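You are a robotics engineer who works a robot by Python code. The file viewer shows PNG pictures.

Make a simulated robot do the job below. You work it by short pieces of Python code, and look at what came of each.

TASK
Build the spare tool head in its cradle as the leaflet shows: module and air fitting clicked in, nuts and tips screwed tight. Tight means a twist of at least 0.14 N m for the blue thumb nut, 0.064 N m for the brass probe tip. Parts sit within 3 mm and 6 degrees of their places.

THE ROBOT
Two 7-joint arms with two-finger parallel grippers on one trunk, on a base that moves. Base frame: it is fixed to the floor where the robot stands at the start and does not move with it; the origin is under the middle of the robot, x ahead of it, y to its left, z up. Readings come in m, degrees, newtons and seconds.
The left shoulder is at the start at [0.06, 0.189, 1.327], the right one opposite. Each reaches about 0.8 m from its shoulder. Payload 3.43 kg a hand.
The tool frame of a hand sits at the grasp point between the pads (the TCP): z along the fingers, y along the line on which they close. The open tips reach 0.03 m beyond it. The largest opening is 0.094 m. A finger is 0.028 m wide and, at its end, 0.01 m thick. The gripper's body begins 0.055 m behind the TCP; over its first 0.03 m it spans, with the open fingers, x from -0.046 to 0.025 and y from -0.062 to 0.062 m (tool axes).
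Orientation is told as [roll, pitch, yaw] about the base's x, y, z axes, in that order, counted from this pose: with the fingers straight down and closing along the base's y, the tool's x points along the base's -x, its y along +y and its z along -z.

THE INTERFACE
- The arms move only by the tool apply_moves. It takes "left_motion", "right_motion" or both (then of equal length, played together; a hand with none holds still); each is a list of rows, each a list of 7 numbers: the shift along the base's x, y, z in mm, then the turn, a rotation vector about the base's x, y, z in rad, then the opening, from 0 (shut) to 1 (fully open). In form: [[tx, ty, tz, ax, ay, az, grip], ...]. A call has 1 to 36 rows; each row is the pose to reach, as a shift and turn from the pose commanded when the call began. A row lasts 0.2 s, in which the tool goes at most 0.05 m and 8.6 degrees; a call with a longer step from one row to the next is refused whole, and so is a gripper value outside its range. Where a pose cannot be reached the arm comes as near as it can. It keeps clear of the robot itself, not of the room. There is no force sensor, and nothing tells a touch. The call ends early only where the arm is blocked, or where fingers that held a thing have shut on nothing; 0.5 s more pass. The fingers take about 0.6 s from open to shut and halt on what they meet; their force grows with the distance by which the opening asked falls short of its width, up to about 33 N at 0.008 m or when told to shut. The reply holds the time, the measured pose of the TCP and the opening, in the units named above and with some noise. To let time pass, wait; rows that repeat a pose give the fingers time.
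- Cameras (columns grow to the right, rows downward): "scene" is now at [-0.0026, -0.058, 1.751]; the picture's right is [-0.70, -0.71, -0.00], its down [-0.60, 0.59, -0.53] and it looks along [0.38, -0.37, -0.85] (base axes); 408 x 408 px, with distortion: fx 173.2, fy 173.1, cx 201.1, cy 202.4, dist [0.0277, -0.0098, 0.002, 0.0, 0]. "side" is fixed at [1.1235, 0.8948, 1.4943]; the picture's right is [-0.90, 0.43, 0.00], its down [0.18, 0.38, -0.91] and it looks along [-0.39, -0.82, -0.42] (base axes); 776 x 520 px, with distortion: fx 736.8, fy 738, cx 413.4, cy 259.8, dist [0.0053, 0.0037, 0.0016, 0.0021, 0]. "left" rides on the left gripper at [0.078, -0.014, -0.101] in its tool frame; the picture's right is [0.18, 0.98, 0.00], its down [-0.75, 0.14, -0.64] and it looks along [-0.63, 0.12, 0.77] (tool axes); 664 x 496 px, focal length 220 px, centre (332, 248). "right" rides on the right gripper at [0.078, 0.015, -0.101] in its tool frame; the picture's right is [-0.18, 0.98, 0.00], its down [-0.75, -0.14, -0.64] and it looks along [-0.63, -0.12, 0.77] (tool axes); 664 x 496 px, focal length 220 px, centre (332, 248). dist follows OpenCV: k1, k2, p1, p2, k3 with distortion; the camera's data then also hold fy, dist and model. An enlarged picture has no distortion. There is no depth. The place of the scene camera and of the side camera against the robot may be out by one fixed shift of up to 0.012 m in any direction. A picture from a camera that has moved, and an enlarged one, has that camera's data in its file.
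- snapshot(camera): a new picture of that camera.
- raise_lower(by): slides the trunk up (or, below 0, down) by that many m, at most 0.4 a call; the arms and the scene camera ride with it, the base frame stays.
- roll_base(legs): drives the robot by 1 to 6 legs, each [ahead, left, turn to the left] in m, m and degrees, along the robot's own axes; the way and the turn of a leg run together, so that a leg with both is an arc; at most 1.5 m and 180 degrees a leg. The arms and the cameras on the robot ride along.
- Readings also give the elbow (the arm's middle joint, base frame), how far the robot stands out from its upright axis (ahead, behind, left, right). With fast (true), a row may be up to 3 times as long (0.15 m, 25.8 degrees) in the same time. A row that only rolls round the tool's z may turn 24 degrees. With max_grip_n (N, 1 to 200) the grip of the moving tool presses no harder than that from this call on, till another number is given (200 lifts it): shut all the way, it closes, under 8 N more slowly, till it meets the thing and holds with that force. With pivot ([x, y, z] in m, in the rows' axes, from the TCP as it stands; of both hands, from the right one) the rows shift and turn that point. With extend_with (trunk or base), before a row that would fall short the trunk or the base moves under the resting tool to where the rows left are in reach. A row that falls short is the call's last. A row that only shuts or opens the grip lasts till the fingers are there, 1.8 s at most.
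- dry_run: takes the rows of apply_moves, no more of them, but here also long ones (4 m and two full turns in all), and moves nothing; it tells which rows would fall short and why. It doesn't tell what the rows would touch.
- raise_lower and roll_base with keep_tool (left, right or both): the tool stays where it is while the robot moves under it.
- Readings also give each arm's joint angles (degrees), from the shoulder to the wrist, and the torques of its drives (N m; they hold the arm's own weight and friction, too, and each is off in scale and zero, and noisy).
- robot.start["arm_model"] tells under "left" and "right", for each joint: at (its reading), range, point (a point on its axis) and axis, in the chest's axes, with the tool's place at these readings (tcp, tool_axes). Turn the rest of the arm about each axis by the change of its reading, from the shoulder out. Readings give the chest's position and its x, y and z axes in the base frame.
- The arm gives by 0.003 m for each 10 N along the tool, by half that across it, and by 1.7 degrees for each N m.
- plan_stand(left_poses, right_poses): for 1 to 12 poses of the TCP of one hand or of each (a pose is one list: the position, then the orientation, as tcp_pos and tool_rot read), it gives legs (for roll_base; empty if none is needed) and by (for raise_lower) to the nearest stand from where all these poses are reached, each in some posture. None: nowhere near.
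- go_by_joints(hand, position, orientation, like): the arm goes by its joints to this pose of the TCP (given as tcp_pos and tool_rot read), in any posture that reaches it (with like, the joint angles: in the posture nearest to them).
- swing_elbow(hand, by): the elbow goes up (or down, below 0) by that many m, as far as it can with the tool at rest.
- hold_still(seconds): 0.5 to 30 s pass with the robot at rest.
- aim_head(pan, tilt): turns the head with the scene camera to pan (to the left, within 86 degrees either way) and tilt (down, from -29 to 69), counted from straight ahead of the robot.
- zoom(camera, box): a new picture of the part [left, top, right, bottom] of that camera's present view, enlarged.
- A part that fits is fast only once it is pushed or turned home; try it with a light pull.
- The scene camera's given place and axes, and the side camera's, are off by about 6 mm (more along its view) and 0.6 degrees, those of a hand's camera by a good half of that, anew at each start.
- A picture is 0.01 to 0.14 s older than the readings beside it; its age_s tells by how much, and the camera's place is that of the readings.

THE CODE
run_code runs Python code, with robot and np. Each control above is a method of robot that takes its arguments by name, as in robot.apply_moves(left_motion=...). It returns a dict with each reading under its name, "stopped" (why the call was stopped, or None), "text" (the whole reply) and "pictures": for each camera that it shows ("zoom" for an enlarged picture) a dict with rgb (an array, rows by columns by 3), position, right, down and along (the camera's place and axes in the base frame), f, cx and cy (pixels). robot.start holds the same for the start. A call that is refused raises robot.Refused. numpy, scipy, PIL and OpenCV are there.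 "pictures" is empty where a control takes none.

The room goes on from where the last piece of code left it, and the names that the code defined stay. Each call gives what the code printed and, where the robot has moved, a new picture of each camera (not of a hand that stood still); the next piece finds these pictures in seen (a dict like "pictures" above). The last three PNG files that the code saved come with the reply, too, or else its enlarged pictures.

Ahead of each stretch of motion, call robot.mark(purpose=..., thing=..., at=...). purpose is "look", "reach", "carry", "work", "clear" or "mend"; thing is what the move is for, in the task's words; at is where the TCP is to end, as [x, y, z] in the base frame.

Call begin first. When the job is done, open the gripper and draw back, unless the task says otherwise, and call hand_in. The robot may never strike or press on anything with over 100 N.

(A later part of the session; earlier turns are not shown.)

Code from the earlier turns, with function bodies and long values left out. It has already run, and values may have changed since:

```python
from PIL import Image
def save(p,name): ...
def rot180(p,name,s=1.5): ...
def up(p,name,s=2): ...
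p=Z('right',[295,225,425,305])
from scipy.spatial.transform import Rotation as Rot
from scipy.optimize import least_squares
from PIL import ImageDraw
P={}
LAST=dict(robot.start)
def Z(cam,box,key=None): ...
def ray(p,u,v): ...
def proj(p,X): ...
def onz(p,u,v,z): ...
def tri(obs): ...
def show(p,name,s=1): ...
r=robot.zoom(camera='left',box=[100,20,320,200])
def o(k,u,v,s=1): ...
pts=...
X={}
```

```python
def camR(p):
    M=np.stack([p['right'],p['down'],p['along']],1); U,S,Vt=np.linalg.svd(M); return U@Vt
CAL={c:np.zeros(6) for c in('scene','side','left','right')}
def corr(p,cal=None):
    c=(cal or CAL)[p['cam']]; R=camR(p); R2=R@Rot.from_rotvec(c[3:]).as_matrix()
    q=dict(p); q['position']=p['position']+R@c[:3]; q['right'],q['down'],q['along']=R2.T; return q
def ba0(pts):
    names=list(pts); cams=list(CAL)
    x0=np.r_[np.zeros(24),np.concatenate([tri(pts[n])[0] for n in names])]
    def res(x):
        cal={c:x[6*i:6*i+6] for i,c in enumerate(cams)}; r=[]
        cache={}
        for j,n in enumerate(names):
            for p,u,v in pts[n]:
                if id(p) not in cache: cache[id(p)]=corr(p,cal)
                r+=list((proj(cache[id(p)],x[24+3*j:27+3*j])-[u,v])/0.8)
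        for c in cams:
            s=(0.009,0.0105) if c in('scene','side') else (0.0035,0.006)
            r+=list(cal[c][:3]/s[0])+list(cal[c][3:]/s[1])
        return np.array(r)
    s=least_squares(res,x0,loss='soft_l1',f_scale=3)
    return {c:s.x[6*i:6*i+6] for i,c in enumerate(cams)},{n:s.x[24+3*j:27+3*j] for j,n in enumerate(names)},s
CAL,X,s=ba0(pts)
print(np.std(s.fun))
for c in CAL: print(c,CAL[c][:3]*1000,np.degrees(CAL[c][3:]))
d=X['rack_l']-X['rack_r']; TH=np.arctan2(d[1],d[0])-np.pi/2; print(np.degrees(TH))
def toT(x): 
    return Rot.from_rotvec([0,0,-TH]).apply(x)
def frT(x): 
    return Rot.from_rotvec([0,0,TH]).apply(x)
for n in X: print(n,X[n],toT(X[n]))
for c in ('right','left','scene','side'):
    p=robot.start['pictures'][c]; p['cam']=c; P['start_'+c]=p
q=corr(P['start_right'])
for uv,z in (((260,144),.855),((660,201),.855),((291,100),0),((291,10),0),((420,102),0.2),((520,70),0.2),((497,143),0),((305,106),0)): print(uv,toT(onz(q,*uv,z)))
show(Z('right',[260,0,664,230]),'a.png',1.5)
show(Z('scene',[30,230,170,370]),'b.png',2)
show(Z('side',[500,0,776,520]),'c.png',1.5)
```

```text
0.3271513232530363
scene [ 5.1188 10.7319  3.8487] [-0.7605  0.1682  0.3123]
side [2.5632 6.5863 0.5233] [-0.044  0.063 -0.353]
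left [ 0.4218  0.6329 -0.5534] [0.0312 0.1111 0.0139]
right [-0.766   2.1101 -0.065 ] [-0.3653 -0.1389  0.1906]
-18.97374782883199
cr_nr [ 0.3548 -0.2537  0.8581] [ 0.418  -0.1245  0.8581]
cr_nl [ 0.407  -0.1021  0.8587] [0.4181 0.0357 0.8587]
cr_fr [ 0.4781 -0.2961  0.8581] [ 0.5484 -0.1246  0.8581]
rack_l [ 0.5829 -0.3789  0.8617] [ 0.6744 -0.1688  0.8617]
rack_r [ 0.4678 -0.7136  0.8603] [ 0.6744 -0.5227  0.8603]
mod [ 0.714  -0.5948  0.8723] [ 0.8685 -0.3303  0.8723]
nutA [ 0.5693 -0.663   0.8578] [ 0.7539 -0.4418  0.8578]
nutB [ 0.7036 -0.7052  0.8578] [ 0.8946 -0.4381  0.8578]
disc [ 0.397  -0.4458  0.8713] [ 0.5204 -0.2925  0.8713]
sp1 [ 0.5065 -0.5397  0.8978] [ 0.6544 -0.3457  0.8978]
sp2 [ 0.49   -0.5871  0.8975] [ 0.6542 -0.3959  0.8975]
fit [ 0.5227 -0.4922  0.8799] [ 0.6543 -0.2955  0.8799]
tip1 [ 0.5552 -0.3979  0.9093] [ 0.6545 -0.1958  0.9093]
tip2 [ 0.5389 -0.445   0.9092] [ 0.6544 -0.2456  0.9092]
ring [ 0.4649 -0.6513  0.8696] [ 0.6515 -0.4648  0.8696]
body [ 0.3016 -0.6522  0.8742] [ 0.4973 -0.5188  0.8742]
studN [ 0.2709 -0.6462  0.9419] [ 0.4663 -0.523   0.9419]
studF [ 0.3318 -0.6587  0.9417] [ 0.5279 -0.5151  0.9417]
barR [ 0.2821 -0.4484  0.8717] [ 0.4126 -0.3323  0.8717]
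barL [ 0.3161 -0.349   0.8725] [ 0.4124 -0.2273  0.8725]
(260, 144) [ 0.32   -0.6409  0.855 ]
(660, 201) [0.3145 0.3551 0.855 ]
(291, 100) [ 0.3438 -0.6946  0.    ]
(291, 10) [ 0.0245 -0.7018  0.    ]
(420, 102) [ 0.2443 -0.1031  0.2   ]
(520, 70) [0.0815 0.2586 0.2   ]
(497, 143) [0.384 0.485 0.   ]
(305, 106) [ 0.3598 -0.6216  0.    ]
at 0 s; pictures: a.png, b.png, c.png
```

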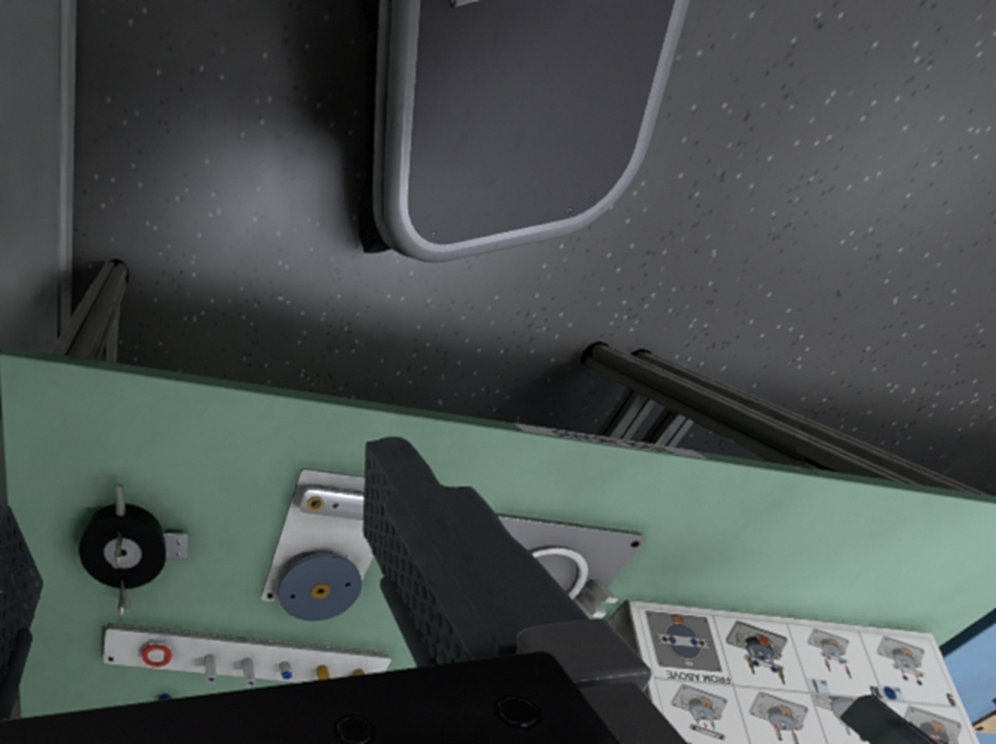

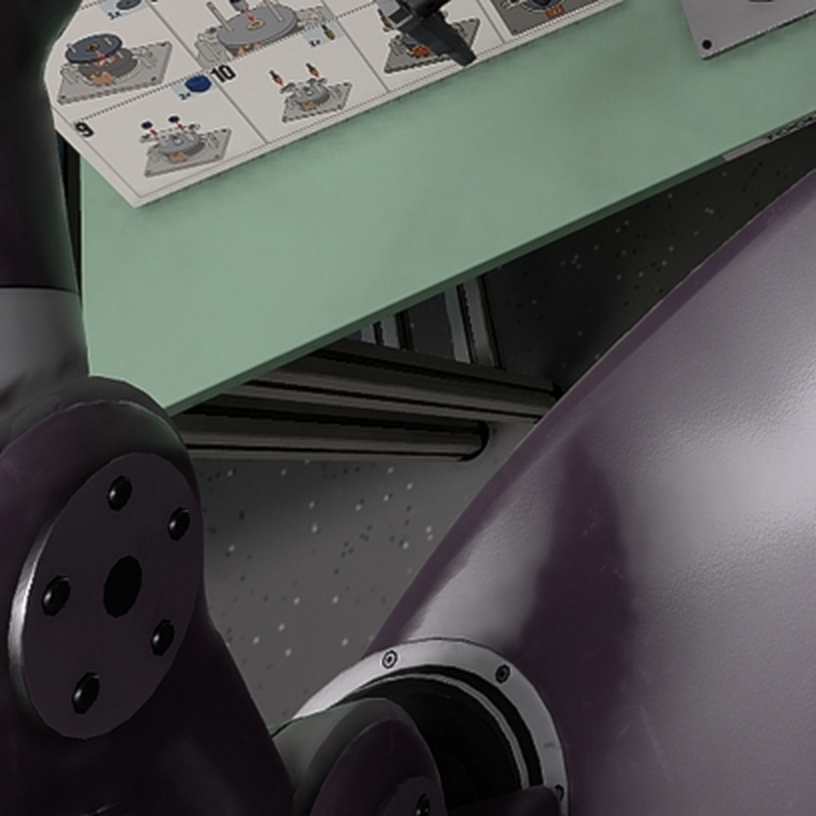

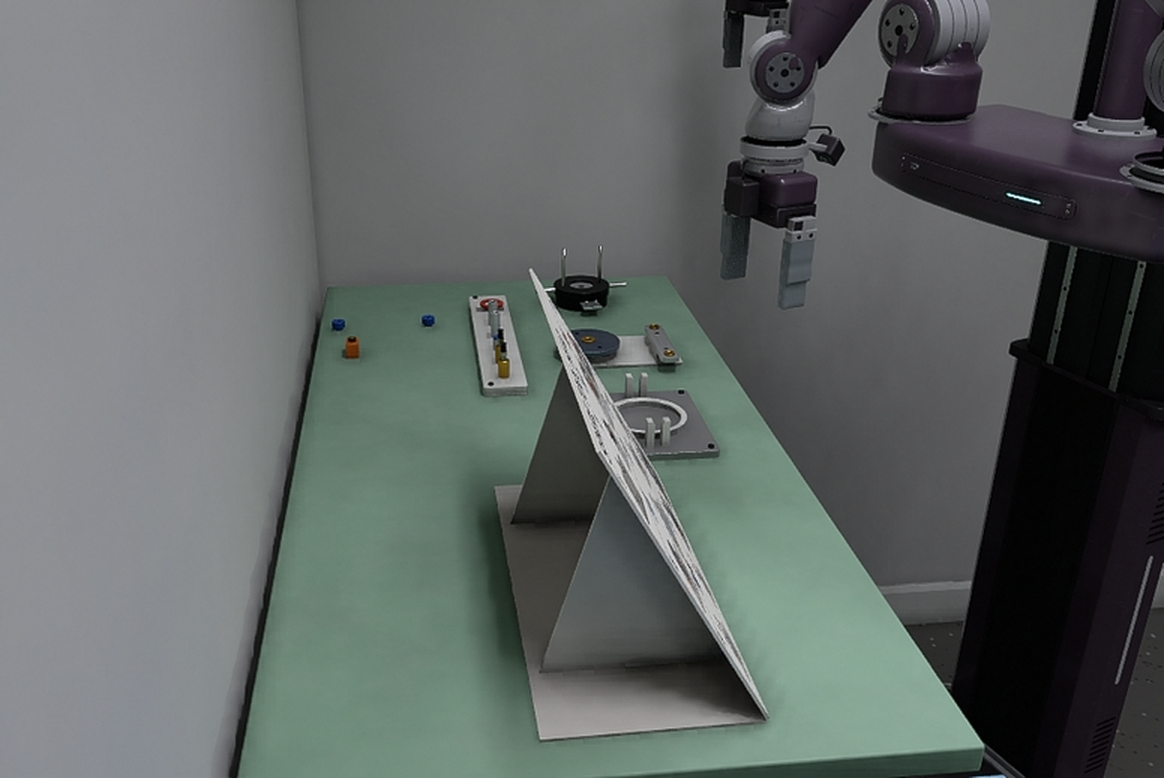

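```python
pc=corr(Z('side',[500,0,776,520]))
def ony(p,u,v,y):
    o_,d=ray(p,u,v); return o_+d*(y-o_[1])/d[1]
for y in(-0.06,-0.1,-0.14): print('col',ony(pc,1012/1.5,350/1.5,y), ony(pc,955/1.5,670/1.5,y))
print('chest',ony(pc,985/1.5,185/1.5,0),ony(pc,985/1.5,225/1.5,0))
zt=0.845
for n,uv in dict(lf1=(495,486),lf2=(540,741),lf3=(768,719),tc1=(328,288),tc2=(667,277),tc3=(982,750),te=(243,760)).items(): print(n,toT(onz(pc,uv[0]/1.5,uv[1]/1.5,zt)))
show(Z('side',[200,0,400,220],'Dw'),'a.png',1.3)
show(Z('scene',[190,70,280,160],'Sw'),'b.png',2)
show(Z('right',[230,0,330,260],'Rw'),'c.png',1.3)
q=corr(P['R0'])
for uv in((220,380),(573,385),(659,318),(657,411),(562,316),(621,353),(620,402),(382,118),(413,608),(322,388),(471,395)): print(uv,toT(onz(q,uv[0]/1.5,uv[1]/1.5,0.877)))
q=corr(P['R1'])
for uv in((232,600),(567,565),(288,614),(509,567),(420,454),(375,714),(459,248)): print(uv,toT(onz(q,uv[0]/1.5,uv[1]/1.5,0.870)))
```

```text
col [-0.0358 -0.06    0.9253] [-0.051  -0.06    0.3898]
col [-0.0841 -0.1     0.9018] [-0.1    -0.1     0.3439]
col [-0.1325 -0.14    0.8783] [-0.149  -0.14    0.2981]
chest [0.1333 0.     1.1793] [0.122  0.     1.1314]
lf1 [0.6883 0.0849 0.845 ]
lf2 [0.6841 0.5109 0.845 ]
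lf3 [0.4891 0.505  0.845 ]
tc1 [ 0.9231 -0.6356  0.845 ]
tc2 [ 0.3231 -0.6378  0.845 ]
tc3 [0.3259 0.5594 0.845 ]
te [0.924  0.5073 0.845 ]
(220, 380) [ 0.4993 -0.5655  0.877 ]
(573, 385) [ 0.4877 -0.4732  0.877 ]
(659, 318) [ 0.464  -0.4539  0.877 ]
(657, 411) [ 0.4928 -0.45    0.877 ]
(562, 316) [ 0.467  -0.4788  0.877 ]
(621, 353) [ 0.476  -0.4621  0.877 ]
(620, 402) [ 0.4913 -0.4602  0.877 ]
(382, 118) [ 0.4177 -0.5288  0.877 ]
(413, 608) [ 0.5702 -0.5088  0.877 ]
(322, 388) [ 0.498  -0.5388  0.877 ]
(471, 395) [ 0.4947 -0.4996  0.877 ]
(232, 600) [ 0.5302 -0.3379  0.87  ]
(567, 565) [ 0.5047 -0.248   0.87  ]
(288, 614) [ 0.5329 -0.3207  0.87  ]
(509, 567) [ 0.5077 -0.2639  0.87  ]
(420, 454) [ 0.4742 -0.3008  0.87  ]
(375, 714) [ 0.5662 -0.2845  0.87  ]
(459, 248) [ 0.4125 -0.3109  0.87  ]
at 0 s; pictures: a.png, b.png, c.png
```

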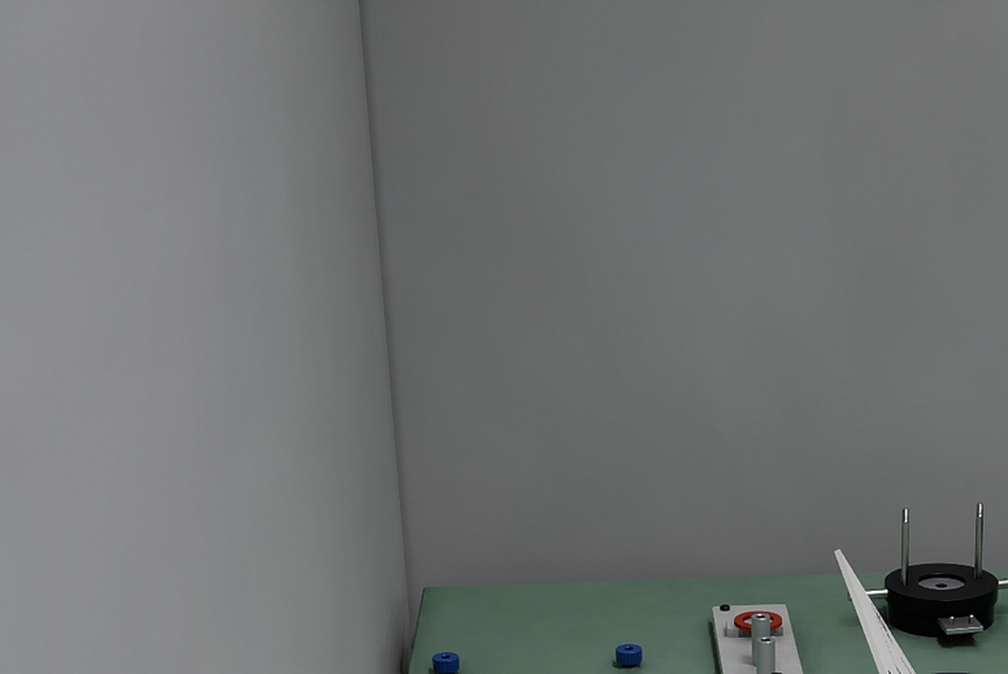

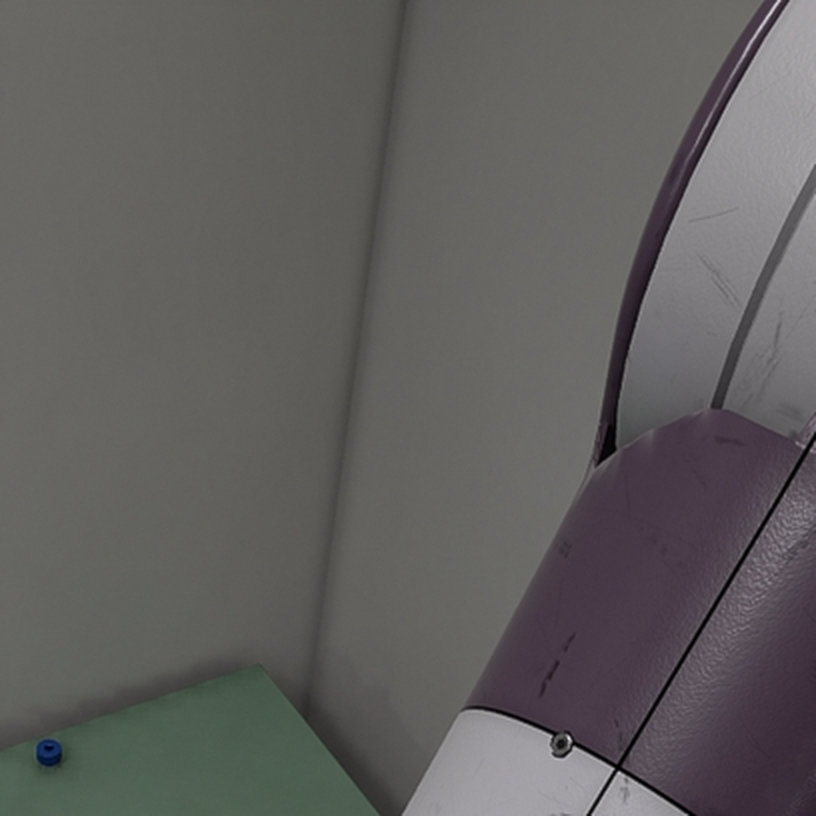

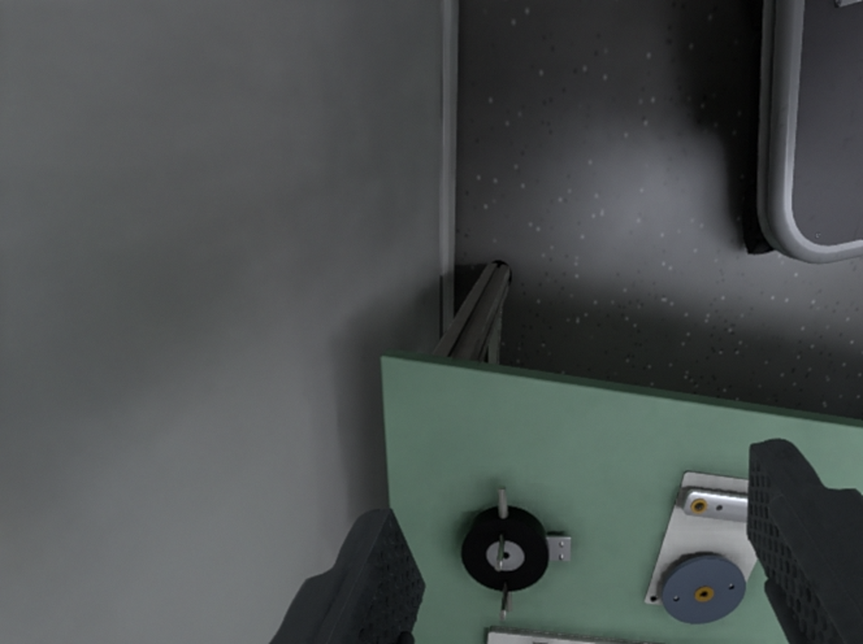

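```python
def vline(obs):
    A=[];b=[]
    for p,u,v in obs:
        o_,d=ray(corr(p),u,v); n=np.array([-d[1],d[0]]);n/=np.linalg.norm(n);A.append(n);b.append(n@o_[:2])
    x=np.linalg.lstsq(np.array(A),np.array(b),rcond=None)[0]; return np.r_[x,0],(np.array(A)@x-b)*1000
w,e=vline([o('Dw',361,10,1.3),o('Dw',404,550,1.3),o('Sw',404,10,2),o('Sw',318,630,2)]);print('corner',toT(w),e)
print('col',vline([(pc|{'cam':'left'},1012/1.5,350/1.5),o('Rw',836,5,1.3)]))
# leaflet top corner (right end)
def onv(p,u,v,vv):
    o_,d=ray(p,u,v);o_=toT(o_);d=toT(d); return o_+d*(vv-o_[1])/d[1]
print(onv(pc,531/1.5,268/1.5,0.085),onv(pc,597/1.5,450/1.5,0.507))
AM=robot.start['arm_model']
def fk(hand,q):
    m=AM[hand]; R=np.eye(3);t=np.zeros(3); pts_=[]
    for i in range(7):
        a=np.array(m['axis'][i]);a/=np.linalg.norm(a);p=np.array(m['point'][i])
        pts_.append(R@p+t)
        Ri=Rot.from_rotvec(a*np.radians(q[i]-m['at'][i])).as_matrix()
        t=R@(p-Ri@p)+t;R=R@Ri
    return R@np.array(m['tcp'])+t,R@np.array(m['tool_axes']).T,pts_
THd=np.degrees(TH)
def pose(u,v,z,yaw=0,pitch=0): return [float(a) for a in frT([u,v,z])]+[0,pitch,float(yaw+THd)]
PS=dict(body=pose(.497,-.519,.93,-83),cr=pose(.483,-.044,.92),crh=pose(.483,-.044,1.05),mod=pose(.868,-.33,.885),nutB=pose(.895,-.438,.878),nutA=pose(.754,-.442,.878),ring=pose(.652,-.465,.895),bar=pose(.412,-.28,.892,90),disc=pose(.52,-.292,.895),modp=pose(.426,-.044,.91))
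for ks in (['body','cr','crh'],['body','cr','crh','ring','bar','disc','modp'],['mod'],['nutB'],['mod','body','cr','modp'],list(PS)):
    print(ks,robot.plan_stand(right_poses=[PS[k] for k in ks])['text'])
```

```text
corner [ 0.9451 -0.716   0.    ] [ 0.1683 -0.1684 -0.1757  0.1758]
col (array([-0.0961, -0.105 ,  0.    ]), array([ 0., -0.]))
[0.6469 0.085  1.111 ] [0.6436 0.507  1.1112]
['body', 'cr', 'crh'] legs: [[0.075, -0.075, 0.0]]
by: 0.0
['body', 'cr', 'crh', 'ring', 'bar', 'disc', 'modp'] legs: [[0.15, -0.075, 0.0]]
by: -0.1
['mod'] legs: [[0.3, -0.15, 0.0]]
by: -0.1
['nutB'] legs: [[0.225, -0.3, 0.0]]
by: -0.2
['mod', 'body', 'cr', 'modp'] legs: [[0.15, -0.3, 0.0], [0.0, 0.0, 15.0]]
by: -0.2
['body', 'cr', 'crh', 'mod', 'nutB', 'nutA', 'ring', 'bar', 'disc', 'modp'] legs: None
by: None
at 0 s; pictures: scene, side
```

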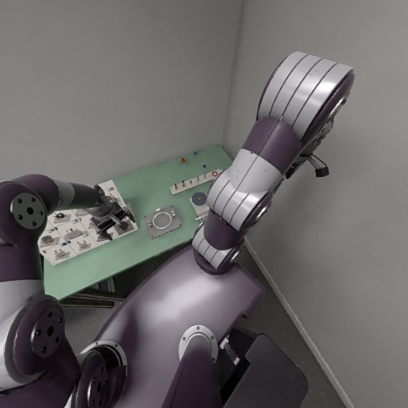

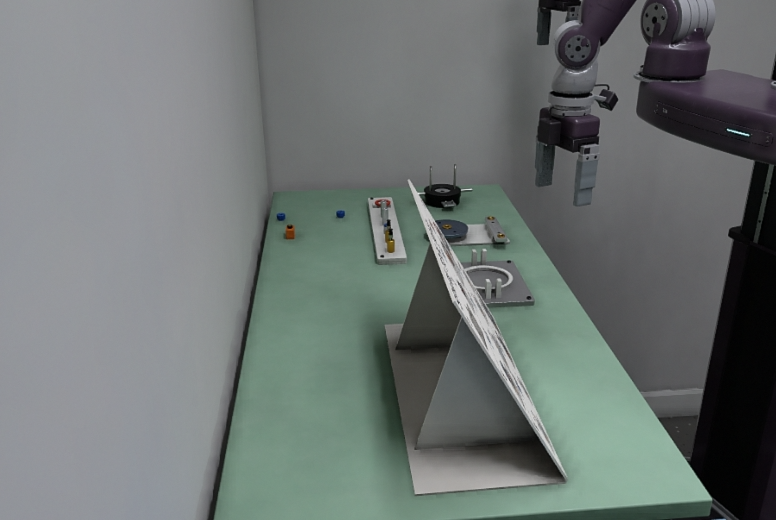

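```python
R0=np.diag([-1.,1,-1])
RT=Rot.from_rotvec([0,0,TH]).as_matrix()
def rpy2R(r): return Rot.from_euler('xyz',r,degrees=True).as_matrix()@R0
def R2rpy(R): return Rot.from_matrix(R@R0).as_euler('xyz',degrees=True)
def Rz(a): return Rot.from_euler('z',a,degrees=True).as_matrix()
def TR(yaw=0,tilt=0,roll=0): # tool rotation in base frame; tilt>0: fingers point away from the camera side
    return RT@Rz(yaw)@Rot.from_euler('y',-tilt,degrees=True).as_matrix()@Rot.from_euler('x',roll,degrees=True).as_matrix()@R0
print(toT(TR(0,20)[:,2]))
def test(S,h,dz,items,hand='right'):
    B=np.r_[S,0]-Rz(h)@[0.06,-0.189,0]
    print('base T',B,'base frame',frT(B),'heading',h+THd)
    for k,(p,yaw,tilt) in items.items():
        pc_=Rz(-h)@(np.array(p)-B)-[0,0,dz]; Rc=Rz(-h)@RT.T@TR(yaw,tilt)
        r=robot.plan_stand(**{hand+'_poses':[[float(a) for a in np.r_[pc_,R2rpy(Rc)]]]})
        print(' ',k,pc_,r['text'].replace('\n',' '))
items=dict(body=((.497,-.519,.925),-83,0),bodyh=((.497,-.519,1.05),-83,0),cr=((.483,-.044,.915),0,0),crh=((.483,-.044,1.05),0,0),
 mod=((.86,-.33,.88),0,12),modh=((.86,-.33,.93),0,12),mod0=((.864,-.33,.88),0,0),nutB=((.885,-.438,.88),0,15),nutBh=((.88,-.438,.92),0,15),nutA=((.754,-.442,.878),0,0),ring=((.652,-.465,.895),0,0),
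 bar=((.412,-.28,.892),90,0),bar2=((.412,-.28,.892),-90,0),barh=((.412,-.28,1.0),-90,0),barh2=((.412,-.28,1.0),90,0),disc=((.52,-.292,.895),24,0),modp=((.42,-.044,.91),0,12),tipL=((.483,.009,1.04),0,0),tipL2=((.483,.009,1.0),170,0))
test((0.30,-0.42),38,-0.14,items)
test((0.30,-0.42),38,-0.14,dict(a=((.29,.12,1.0),-50,40),b=((.27,.10,1.0),-45,40),c=((.26,.08,1.0),-40,45),d=((.26,.08,.97),-40,50)),'left')
```

```text
[ 0.342   0.     -0.9397]
base T [ 0.1364 -0.308   0.    ] base frame [ 0.0288 -0.3356  0.    ] heading 19.02625217116801
  body [ 0.1543 -0.3883  1.065 ] legs: [] by: 0.0
  bodyh [ 0.1543 -0.3883  1.19  ] legs: [] by: 0.0
  cr [ 0.4357 -0.0054  1.055 ] legs: [[0.0, 0.0, 15.0]] by: 0.0
  crh [ 0.4357 -0.0054  1.19  ] legs: [[0.0, 0.15, 0.0]] by: 0.0
  mod [ 0.5567 -0.4628  1.02  ] legs: [[0.075, 0.0, 0.0]] by: 0.0
  modh [ 0.5567 -0.4628  1.07  ] legs: [[0.075, 0.0, 0.0]] by: 0.0
  mod0 [ 0.5598 -0.4653  1.02  ] legs: [[0.15, 0.0, 0.0]] by: 0.0
  nutB [ 0.5099 -0.5633  1.02  ] legs: [[0.075, -0.075, 0.0]] by: 0.0
  nutBh [ 0.506  -0.5603  1.06  ] legs: [[0.075, 0.0, 0.0]] by: 0.0
  nutA [ 0.4042 -0.4858  1.018 ] legs: [] by: 0.0
  ring [ 0.3097 -0.4412  1.035 ] legs: [] by: 0.0
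  bar [ 0.2344 -0.1476  1.032 ] legs: [] by: -0.1
  bar2 [ 0.2344 -0.1476  1.032 ] legs: [] by: 0.0
  barh [ 0.2344 -0.1476  1.14  ] legs: [] by: 0.0
  barh2 [ 0.2344 -0.1476  1.14  ] legs: [] by: 0.0
  disc [ 0.3122 -0.2236  1.035 ] legs: [] by: 0.0
  modp [0.3861 0.0334 1.05  ] legs: [[0.075, 0.0, 0.0]] by: 0.0
  tipL [0.4683 0.0364 1.18  ] legs: [[0.0, 0.0, 30.0]] by: 0.0
  tipL2 [0.4683 0.0364 1.14  ] legs: [[0.0, 0.0, 15.0]] by: 0.0
base T [ 0.1364 -0.308   0.    ] base frame [ 0.0288 -0.3356  0.    ] heading 19.02625217116801
  a [0.3846 0.2427 1.14  ] legs: [] by: 0.0
  b [0.3565 0.2392 1.14  ] legs: [] by: 0.0
  c [0.3363 0.2296 1.14  ] legs: [] by: 0.0
  d [0.3363 0.2296 1.11  ] legs: [] by: 0.0
at 0 s; pictures: scene, side
```

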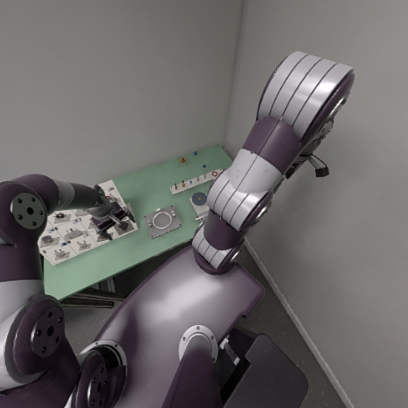

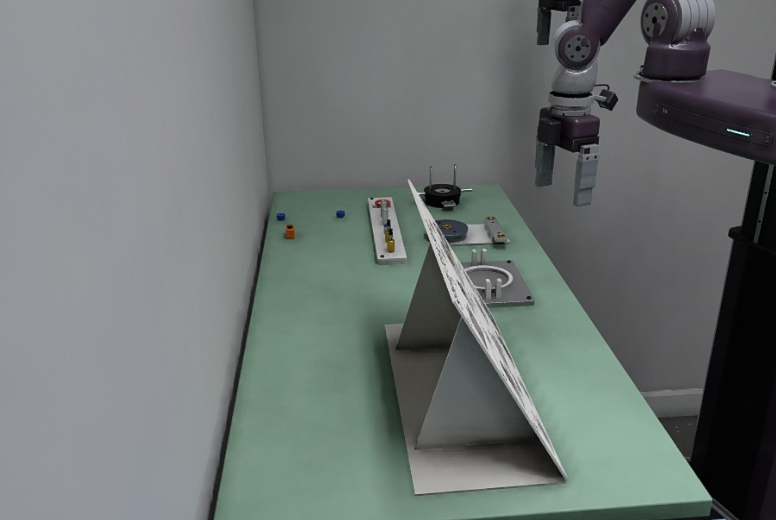

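```python
CMD={h:[np.array(robot.start[h+'_tcp_pos']),rpy2R([0,0,0]),1.0] for h in('left','right')}
def row(h,p,R,g):
    p0,Rr,_=CMD[h]; return [float(a) for a in np.r_[(np.array(p)-p0)*1000,Rot.from_matrix(R@Rr.T).as_rotvec(),g]]
def dtest(S,h,dz,seq,hand='right'):
    B=np.r_[S,0]-Rz(h)@[0.06,-0.189,0]; rows=[]
    for p,yaw,tilt in seq:
        rows.append(row(hand,Rz(-h)@(np.array(p)-B)-[0,0,dz],Rz(-h)@RT.T@TR(yaw,tilt),1))
    print(seq[-1],robot.dry_run(**{hand+'_motion':rows})['text'])
pre=[items['bodyh'],((.65,-.35,1.0),0,5)]
for t in(0,12,18):
    dtest((0.30,-0.42),38,-0.14,pre+[((.82,-.33,.93),0,t),((.864-.022*np.sin(np.radians(t)),-.33,.88),0,t)])
for t in(15,22):
    dtest((0.30,-0.42),38,-0.14,pre+[((.84,-.43,.93),0,t),((.895-.022*np.sin(np.radians(t)),-.438,.88),0,t)])
dtest((0.30,-0.42),38,-0.14,pre+[items['barh'],items['bar2']])
dtest((0.30,-0.42),38,-0.14,pre+[items['barh2'],items['bar']])
dtest((0.30,-0.42),38,-0.14,[((.27,.10,1.0),-45,40)],'left')
```

```text
((np.float64(0.864), -0.33, 0.88), 0, 0) right hand would fall short: row 4 (row 4: joint 6 at its end (1 is at the shoulder); short by 0.01 m and 0.0 degrees; no clear posture reaches the last pose from here; it does with the base 0.1 m ahead and 0.0 to the left; it does with the tool turned by [2.0, -15.0, 0.0] degrees about the base axes; with extend_with the robot looks for a place from which the rows are in reach)
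((np.float64(0.8594259428020092), -0.33, 0.88), 0, 12) every row is in reach
((np.float64(0.8572016261237512), -0.33, 0.88), 0, 18) every row is in reach
((np.float64(0.8893059810077446), -0.438, 0.88), 0, 15) every row is in reach
((np.float64(0.88675865494485), -0.438, 0.88), 0, 22) every row is in reach
((0.412, -0.28, 0.892), -90, 0) every row is in reach
((0.412, -0.28, 0.892), 90, 0) right hand would fall short: row 4 (row 4: the arm would meet the robot's body; short by 0.095 m and 0.0 degrees; the last pose is in reach with the trunk moved by 0.05 m; with extend_with the robot looks for a place from which the rows are in reach)
((0.27, 0.1, 1.0), -45, 40) every row is in reach
at 0 s; pictures: scene, side
```

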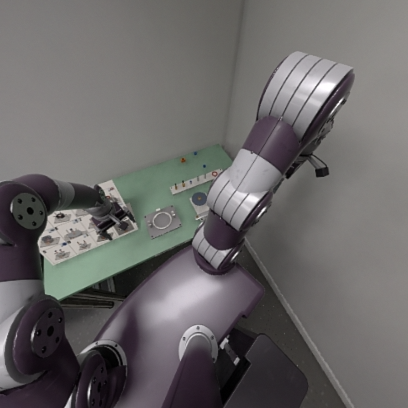

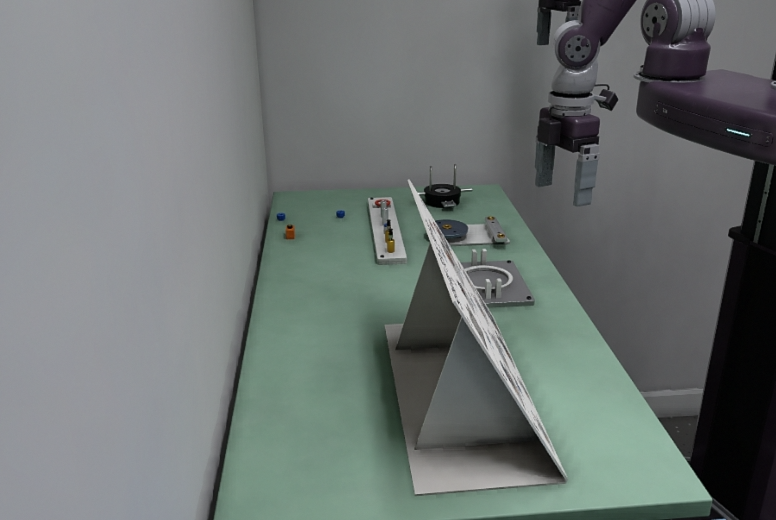

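```python
LOG=[]
def upd(r,quiet=False):
    global LAST
    LAST=r; LOG.append({k:v for k,v in r.items() if k!='pictures'})
    if r.get('stopped'): print('STOPPED',r['stopped'])
    if not quiet: stat()
    return r
def meas(h='right'): return toT(LAST[h+'_tcp_pos']),rpy2R(LAST[h+'_tool_rot'])
def stat(h='right'):
    p,R=meas(h); e=np.degrees(toT(Rot.from_matrix(R@CMD[h][1].T).as_rotvec()))
    print('t',LAST['time_s'],h,'T',p*1000,'err mm',((p-toT(CMD[h][0]))*1000).round(2),'deg',e.round(2),'w',LAST[h+'_grip_width'],'\n   q',LAST[h+'_joint angles'],'tau',LAST[h+'_joint torques'],'chest',LAST['chest position'])
def plan(h,wps,smooth=0.5,n=None):
    # wps: (posT,R,grip[,speed m/s[,deg/s]])
    ps=[CMD[h][0]];Rs=[CMD[h][1]];gs=[CMD[h][2]];ts=[0.]
    for w in wps:
        p=ps[-1] if w[0] is None else frT(w[0]);R=Rs[-1] if w[1] is None else w[1];g=gs[-1] if w[2] is None else w[2]
        v=w[3] if len(w)>3 else 0.2; om=w[4] if len(w)>4 else 40
        dt=max(np.linalg.norm(p-ps[-1])/v,np.degrees(Rot.from_matrix(R@Rs[-1].T).magnitude())/om,abs(g-gs[-1])*0.6,1e-3)
        ps.append(p);Rs.append(R);gs.append(g);ts.append(ts[-1]+dt)
    T=ts[-1]+smooth; n=n or max(1,int(np.ceil(T/0.2-1e-6)))
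    qs=Rot.from_matrix(np.array(Rs)).as_quat()
    for i in range(1,len(qs)):
        if qs[i]@qs[i-1]<0: qs[i]*=-1
    from scipy.spatial.transform import Slerp
    sl=Slerp(ts,Rot.from_quat(qs)); out=[]
    for i in range(1,n+1):
        tt=np.clip(T*i/n-np.linspace(0,smooth,21),0,ts[-1])
        p=np.array([np.interp(tt,ts,np.array(ps)[:,k]).mean() for k in range(3)])
        out.append((p,sl(tt).mean().as_matrix(),float(np.clip(np.interp(tt,ts,gs).mean(),0,1))))
    return out
def play(quiet=False,dry=False,kw={},**paths):
    a={h+'_motion':[row(h,*x) for x in pa] for h,pa in paths.items()}
    if dry: print(robot.dry_run(**a)['text']); return
    r=robot.apply_moves(**a,**kw)
    for h,pa in paths.items(): CMD[h]=list(pa[-1])
    if r.get('stopped') or 'short' in r['text']: print(r['text'])
    return upd(r,quiet)
def go(wps,h='right',smooth=0.5,quiet=False,dry=False,**kw):
    return play(quiet,dry,kw,**{h:plan(h,wps,smooth)})
def mark(purpose,thing,pT): robot.mark(purpose=purpose,thing=thing,at=[float(a) for a in frT(pT)])
h_=38;B_=np.r_[0.30,-0.42,0]-Rz(h_)@[0.06,-0.189,0]
def pre_(p,R): return toT(Rz(-h_)@(np.array(p)-B_)+[0,0,0.14]),Rz(-h_)@RT.T@R
# preview of the left camera from its parking pose
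def handcam(h,p,R):
    s=-1 if h=='left' else 1
    return dict(position=frT(p)+R@[0.078,0.0145*s,-0.101],right=R@[-.185*s,.983,0],down=R@[-.754,-.141*s,-.642],along=R@[-.63,-.12*s,.767],f=220,cx=332,cy=248)
LP=((.27,.095,1.0),TR(-42,45))
for q in((.483,-.044,.86),(.483,.008,.95),(.483,-.096,.95),(.483,.008,1.0),(.426,-.044,.87)): print(proj(handcam('left',*LP),frT(q)))
RP=((.497,-.50,1.09),TR(-60))
pl=plan('left',[(*pre_(*LP),1)],n=16);pr=plan('right',[(*pre_(*RP),1)],n=16)
play(dry=True,left=pl,right=pr)
```

```text
[345.2743 182.9514]
[365.697  232.4351]
[315.8722 231.8114]
[362.0681 263.1067]
[326.0267 174.8008]
every row is in reach
at 0 s; pictures: scene, side
```

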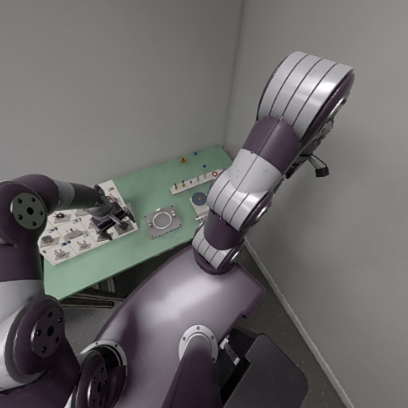

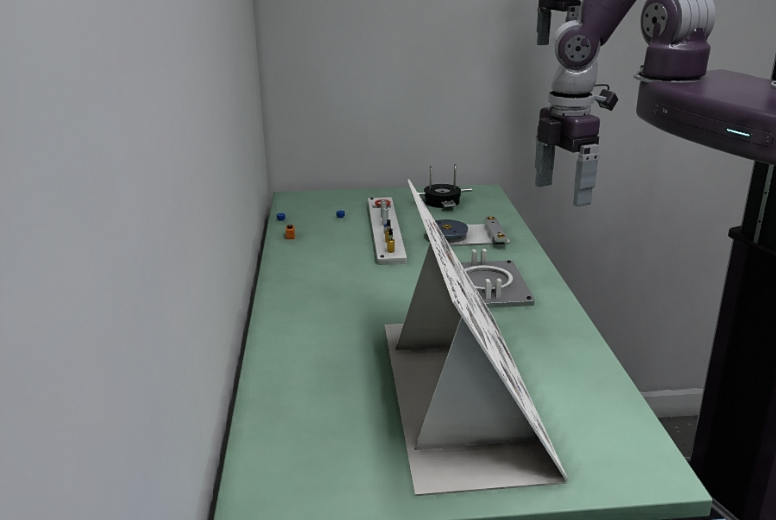

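```python
mark('reach','tool head body',RP[0])
play(left=pl,right=pr); stat('left'); print(LAST['text'])
show(Z('scene',[25,175,145,285]),'a.png',2)
show(Z('scene',[20,195,80,255]),'b.png',2)
show(Z('scene',[75,185,135,245]),'c.png',2)
```

```text
t 3.7 right T [ 276.5006 -297.0388 1229.8   ] err mm [-1.85  2.04 -0.2 ] deg [0.08 0.12 0.1 ] w 0.0938 
   q [60.1, -11.8, 21.3, 135.7, -0.1, 35.0, 38.0] tau [-0.03, -3.29, -9.05, -3.6, 0.03, 0.01, -0.06] chest [0.0016, -0.0007, 1.3295]
t 3.7 left T [ 257.9635  339.0969 1139.4   ] err mm [ 0.24  1.67 -0.6 ] deg [-0.31  0.15  0.02] w 0.094 
   q [35.4, 16.8, 45.2, 97.7, 50.5, 56.2, -157.7] tau [-1.41, -11.59, -5.63, -3.71, 0.24, 0.99, 0.13] chest [0.0016, -0.0007, 1.3295]
time_s: 3.7
left_tcp_pos: [0.3542, 0.2368, 1.1394]
left_tool_rot: [-0.4, -45.2, -79.7]
left_grip_width: 0.094
left_joint angles: [35.4, 16.8, 45.2, 97.7, 50.5, 56.2, -157.7]
left_joint torques: [-1.41, -11.59, -5.63, -3.71, 0.24, 0.99, 0.13]
left_elbow: [0.2273, 0.3073, 1.5277]
right_tcp_pos: [0.1649, -0.3708, 1.2298]
right_tool_rot: [-0.1, 0.1, -97.9]
right_grip_width: 0.0938
right_joint angles: [60.1, -11.8, 21.3, 135.7, -0.1, 35.0, 38.0]
right_joint torques: [-0.03, -3.29, -9.05, -3.6, 0.03, 0.01, -0.06]
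right_elbow: [0.0752, -0.2129, 1.6368]
left joints allow a turn about the tool's z of: [10.0, -330.0]
right joints allow a turn about the tool's z of: [130.0, -210.0]
trunk travel left (down, up): [-0.899, 0.091]
robot x, y, heading: [0.001, 0.0018, -0.1]
stands out: [0.417, 0.23, 0.433, 0.426]
chest position: [0.0016, -0.0007, 1.3295]
chest axes: [[1.0, 0.0, -0.0003], [0.0, 1.0, 0.0001], [0.0003, -0.0001, 1.0]]
head pan, tilt: [-44.4, 57.7]
at 4 s; pictures: scene, right, left, side, a.png, b.png, c.png
```

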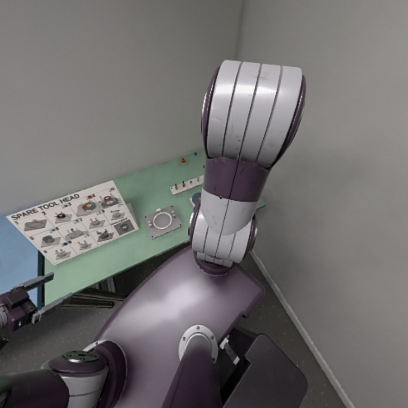

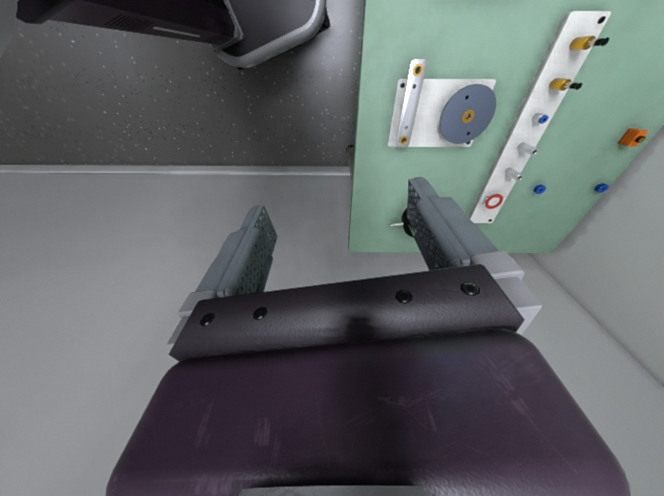

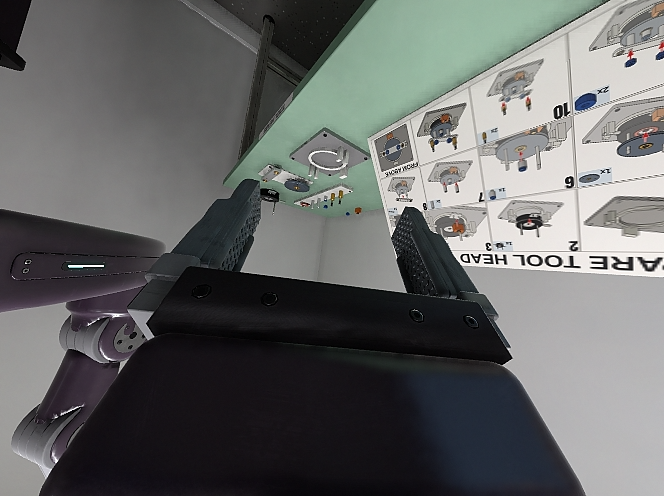

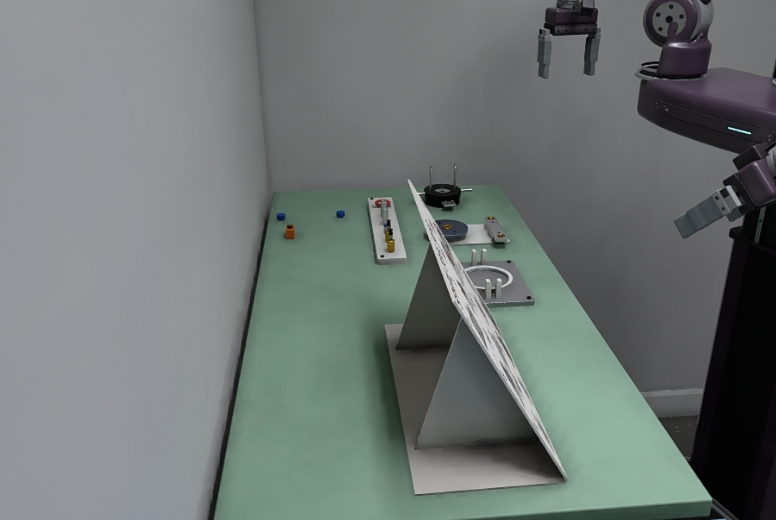

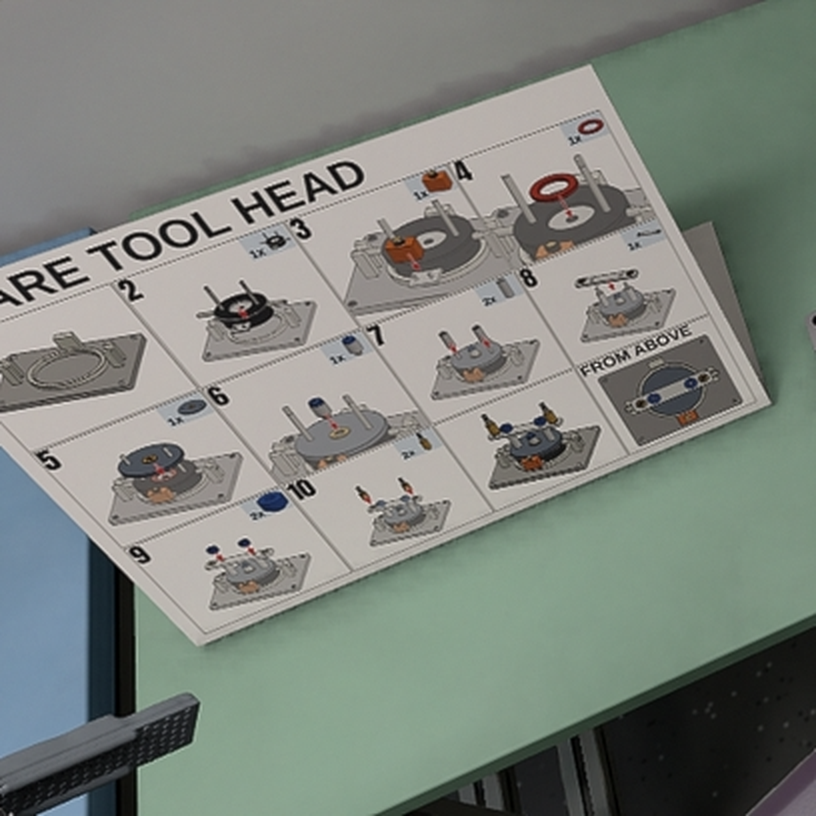

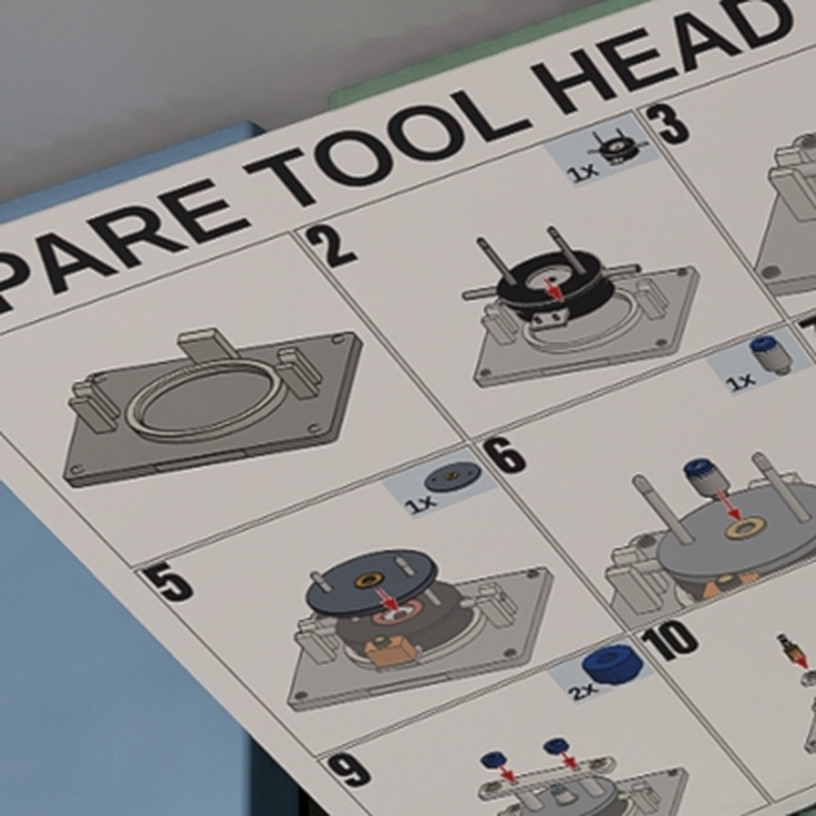

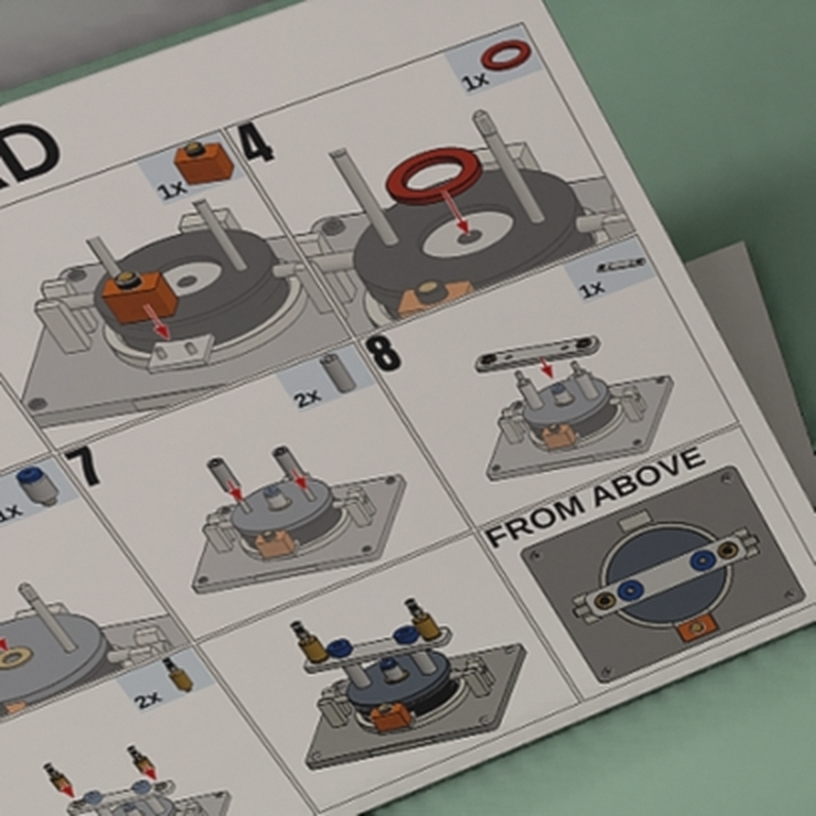

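```python
from scipy.ndimage import map_coordinates, gaussian_filter
def snap(cam):
    p=robot.snapshot(camera=cam)['pictures'][cam]; p['cam']=cam; return p
CUR={}
def cur(cam):
    if cam not in CUR or CUR[cam][0]!=len(LOG): CUR[cam]=(len(LOG),snap(cam))
    return CUR[cam][1]
def projraw(p,X):
    q=corr(p); uv=proj(q,X)
    if 'dist' in p:
        x=(uv[0]-p['cx'])/p['f'];y=(uv[1]-p['cy'])/p['fy'];k1,k2,p1,p2,k3=p['dist'];r2=x*x+y*y;k=1+k1*r2+k2*r2*r2
        uv=np.array([p['cx']+p['f']*(x*k+2*p1*x*y+p2*(r2+2*x*x)),p['cy']+p['fy']*(y*k+p1*(r2+2*y*y)+2*p2*x*y)])
    return uv
def ZA(cam,pT,mag=6,key=None):
    p=cur(cam);H,W=p['rgb'].shape[:2];u,v=projraw(p,frT(pT));w=W/mag;hh=H/mag
    l=np.clip(u-w/2,0,W-w);t=np.clip(v-hh/2,0,H-hh)
    z=Z(cam,[l,t,l+w,t+hh],key); z['step']=len(LOG); return z
def pj(p,XT): return proj(corr(p),frT(np.reshape(XT,(-1,3)))).reshape(np.shape(XT)[:-1]+(2,))
def samp(p,XT):
    uv=pj(p,XT)-0.5
    return np.stack([map_coordinates(p['rgb'][...,c].astype(float),[uv[...,1],uv[...,0]],order=1,mode='nearest') for c in range(3)],-1)
def rect(p,c,half,n=200):
    g=np.linspace(half,-half,n); G=np.zeros((n,n,3))+c; G[...,0]+=g[:,None]; G[...,1]+=g[None,:]
    return samp(p,G).astype(np.uint8)
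def circ(p,c,r,search=0.004,sign=0,arc=(0,360),band=None):
    c=np.array(c,float); a=np.radians(np.linspace(arc[0],arc[1],72,endpoint=False));D=np.stack([np.cos(a),np.sin(a),0*a],1)
    def G(pa,pb):
        d=np.sqrt(samp(p,pa)+5)-np.sqrt(samp(p,pb)+5)
        return np.linalg.norm(d,axis=-1) if sign==0 else sign*d.sum(-1)
    if search>0:
        g=np.arange(-search,search+1e-9,0.0003); O=np.stack(np.meshgrid(g,g,[0]),-1).reshape(-1,1,3)+c
        sc=np.minimum(G(O+D*(r+.0005),O+D*(r-.0005)),8).sum(1); c=O[np.argmax(sc),0].copy()
    for it in range(2):
        b=band or 0.001; rr=r+np.linspace(-b,b,41)
        g=G(c+D[:,None]*(rr[None,:,None]+.00025),c+D[:,None]*(rr[None,:,None]-.00025))
        w=np.maximum(g-0.6*g.max(1,keepdims=True),0)+1e-9; re=(w*rr).sum(1)/w.sum(1); E=c+D*re[:,None]
        s=least_squares(lambda x:(np.hypot(E[:,0]-x[0],E[:,1]-x[1])-x[2])*1000,[c[0],c[1],r],loss='cauchy',f_scale=0.12)
        c[:2]=s.x[:2]; r=s.x[2]
    return c,r,float(np.median(np.abs(s.fun)))
def tile(p,c,r,txt,n=200):
    half=max(2.2*r,0.008) if r<0.012 else 1.25*r
    im=Image.fromarray(rect(p,c,half,n));d=ImageDraw.Draw(im);k=r/half*n/2
    for a in np.radians(np.arange(0,360,15)): d.point((n/2-.5+k*np.cos(a),n/2-.5+k*np.sin(a)),fill=(0,255,255))
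    d.text((2,2),txt,fill=(255,255,0)); return im
def montage(ims,name,cols=5):
    w,hh=ims[0].size;cols=min(cols,len(ims));M=Image.new('RGB',(w*cols,hh*((len(ims)-1)//cols+1)))
    for i,m in enumerate(ims): M.paste(m,(w*(i%cols),hh*(i//cols)))
    M.save(name)
F={k:toT(v) for k,v in X.items()}
F.update(cr_fl=np.array([.5484,.0357,.858]),dh1=np.array([.5329,-.3207,.870]),dh2=np.array([.5077,-.2639,.870]),bh1=np.array([.4125,-.3109,.870]),bh2=np.array([.4125,-.249,.870]))
RAD=dict(cr_nr=(.0043,1),cr_nl=(.0043,1),cr_fr=(.0043,1),cr_fl=(.0043,1),rack_l=(.0039,1),rack_r=(.0039,1),disc=(.010,0),dh1=(.0033,1),dh2=(.0033,1),bh1=(.0033,1),bh2=(.0033,1),barR=(.008,0),barL=(.008,0),sp1=(.0033,1),sp2=(.0033,1),ring=(.0185,0),body=(.004,1))
OBS=[]
def look(cam,names,name='a.png',search=0.004,pics=None):
    out=[];ims=[]
    for n in names:
        p=pics[n] if pics else ZA(cam,F[n]); c,r,e=circ(p,F[n],RAD[n][0],search,RAD[n][1])
        out.append((n,p,pj(p,c))); ims.append(tile(p,c,r,n)); print(cam,n,'d',((c-F[n])*1000)[:2].round(2),'r',round(r*1000,2),'e',round(e,2))
    montage(ims,name); return out
for k in P: P[k]['step']=0
o1=look('right',['rack_l','rack_r','disc','dh1','dh2','bh1','bh2','barR','barL','sp1','sp2','ring'],'a.png')
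o2=look('left',['cr_nr','cr_nl','cr_fr','cr_fl','rack_l'],'b.png',0.007)
o0=look('r/l',['rack_r','disc','dh1','dh2','bh1','barR','sp1','sp2','ring','body','cr_nr','cr_nl','cr_fr','rack_l'],'c.png',pics={n:P[k] for n,k in dict(rack_r='R2',disc='R1',dh1='R1',dh2='R1',bh1='R1',barR='R1',sp1='R2',sp2='R2',ring='R2',body='R0',cr_nr='L0',cr_nl='L0',cr_fr='L0',rack_l='L1').items()})
for n in('mod','nutA','nutB','tip1','tip2','fit'): ZA('right',F[n],6,'r1_'+n)
ZA('left',F['disc'],6,'l1_disc');
```

```text
right rack_l d [-0.66 -2.25] r 4.08 e 0.05
right rack_r d [-1.08 -1.52] r 3.93 e 0.08
right disc d [-0.43 -1.9 ] r 10.58 e 0.06
right dh1 d [-0.23 -2.01] r 3.25 e 0.04
right dh2 d [-0.26 -2.13] r 3.3 e 0.03
right bh1 d [-0.1  -2.02] r 3.39 e 0.02
right bh2 d [ 0.13 -1.78] r 3.34 e 0.02
right barR d [-0.19 -2.27] r 8.17 e 0.06
right barL d [ 0.13 -1.87] r 8.17 e 0.05
right sp1 d [-1.27 -1.74] r 3.19 e 0.06
right sp2 d [-1.08 -1.72] r 3.17 e 0.08
right ring d [-0.82 -2.03] r 18.92 e 0.04
left cr_nr d [ 5.62 -6.68] r 4.21 e 0.15
left cr_nl d [ 3.97 -3.63] r 4.22 e 0.11
left cr_fr d [ 7.03 -7.29] r 4.41 e 0.19
left cr_fl d [ 5.95 -5.2 ] r 4.53 e 0.24
left rack_l d [ 7.7  -7.78] r 3.33 e 0.19
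r/l rack_r d [0.28 0.63] r 4.33 e 0.2
r/l disc d [0.07 0.24] r 10.6 e 0.08
r/l dh1 d [0.27 0.04] r 3.05 e 0.06
r/l dh2 d [-0.03 -0.03] r 3.1 e 0.06
r/l bh1 d [0.14 0.27] r 3.33 e 0.01
r/l barR d [-0.07  0.08] r 8.39 e 0.13
r/l sp1 d [0.06 0.52] r 2.65 e 0.11
r/l sp2 d [0.59 0.42] r 2.66 e 0.11
r/l ring d [1.06 0.28] r 18.93 e 0.06
r/l body d [ 0.23 -0.23] r 4.56 e 0.07
r/l cr_nr d [0.44 0.29] r 4.61 e 0.19
r/l cr_nl d [ 0.37 -0.27] r 4.23 e 0.12
r/l cr_fr d [0.21 0.25] r 4.6 e 0.26
r/l rack_l d [ 1.16 -0.88] r 3.52 e 0.22
at 4 s; pictures: a.png, b.png, c.png
```

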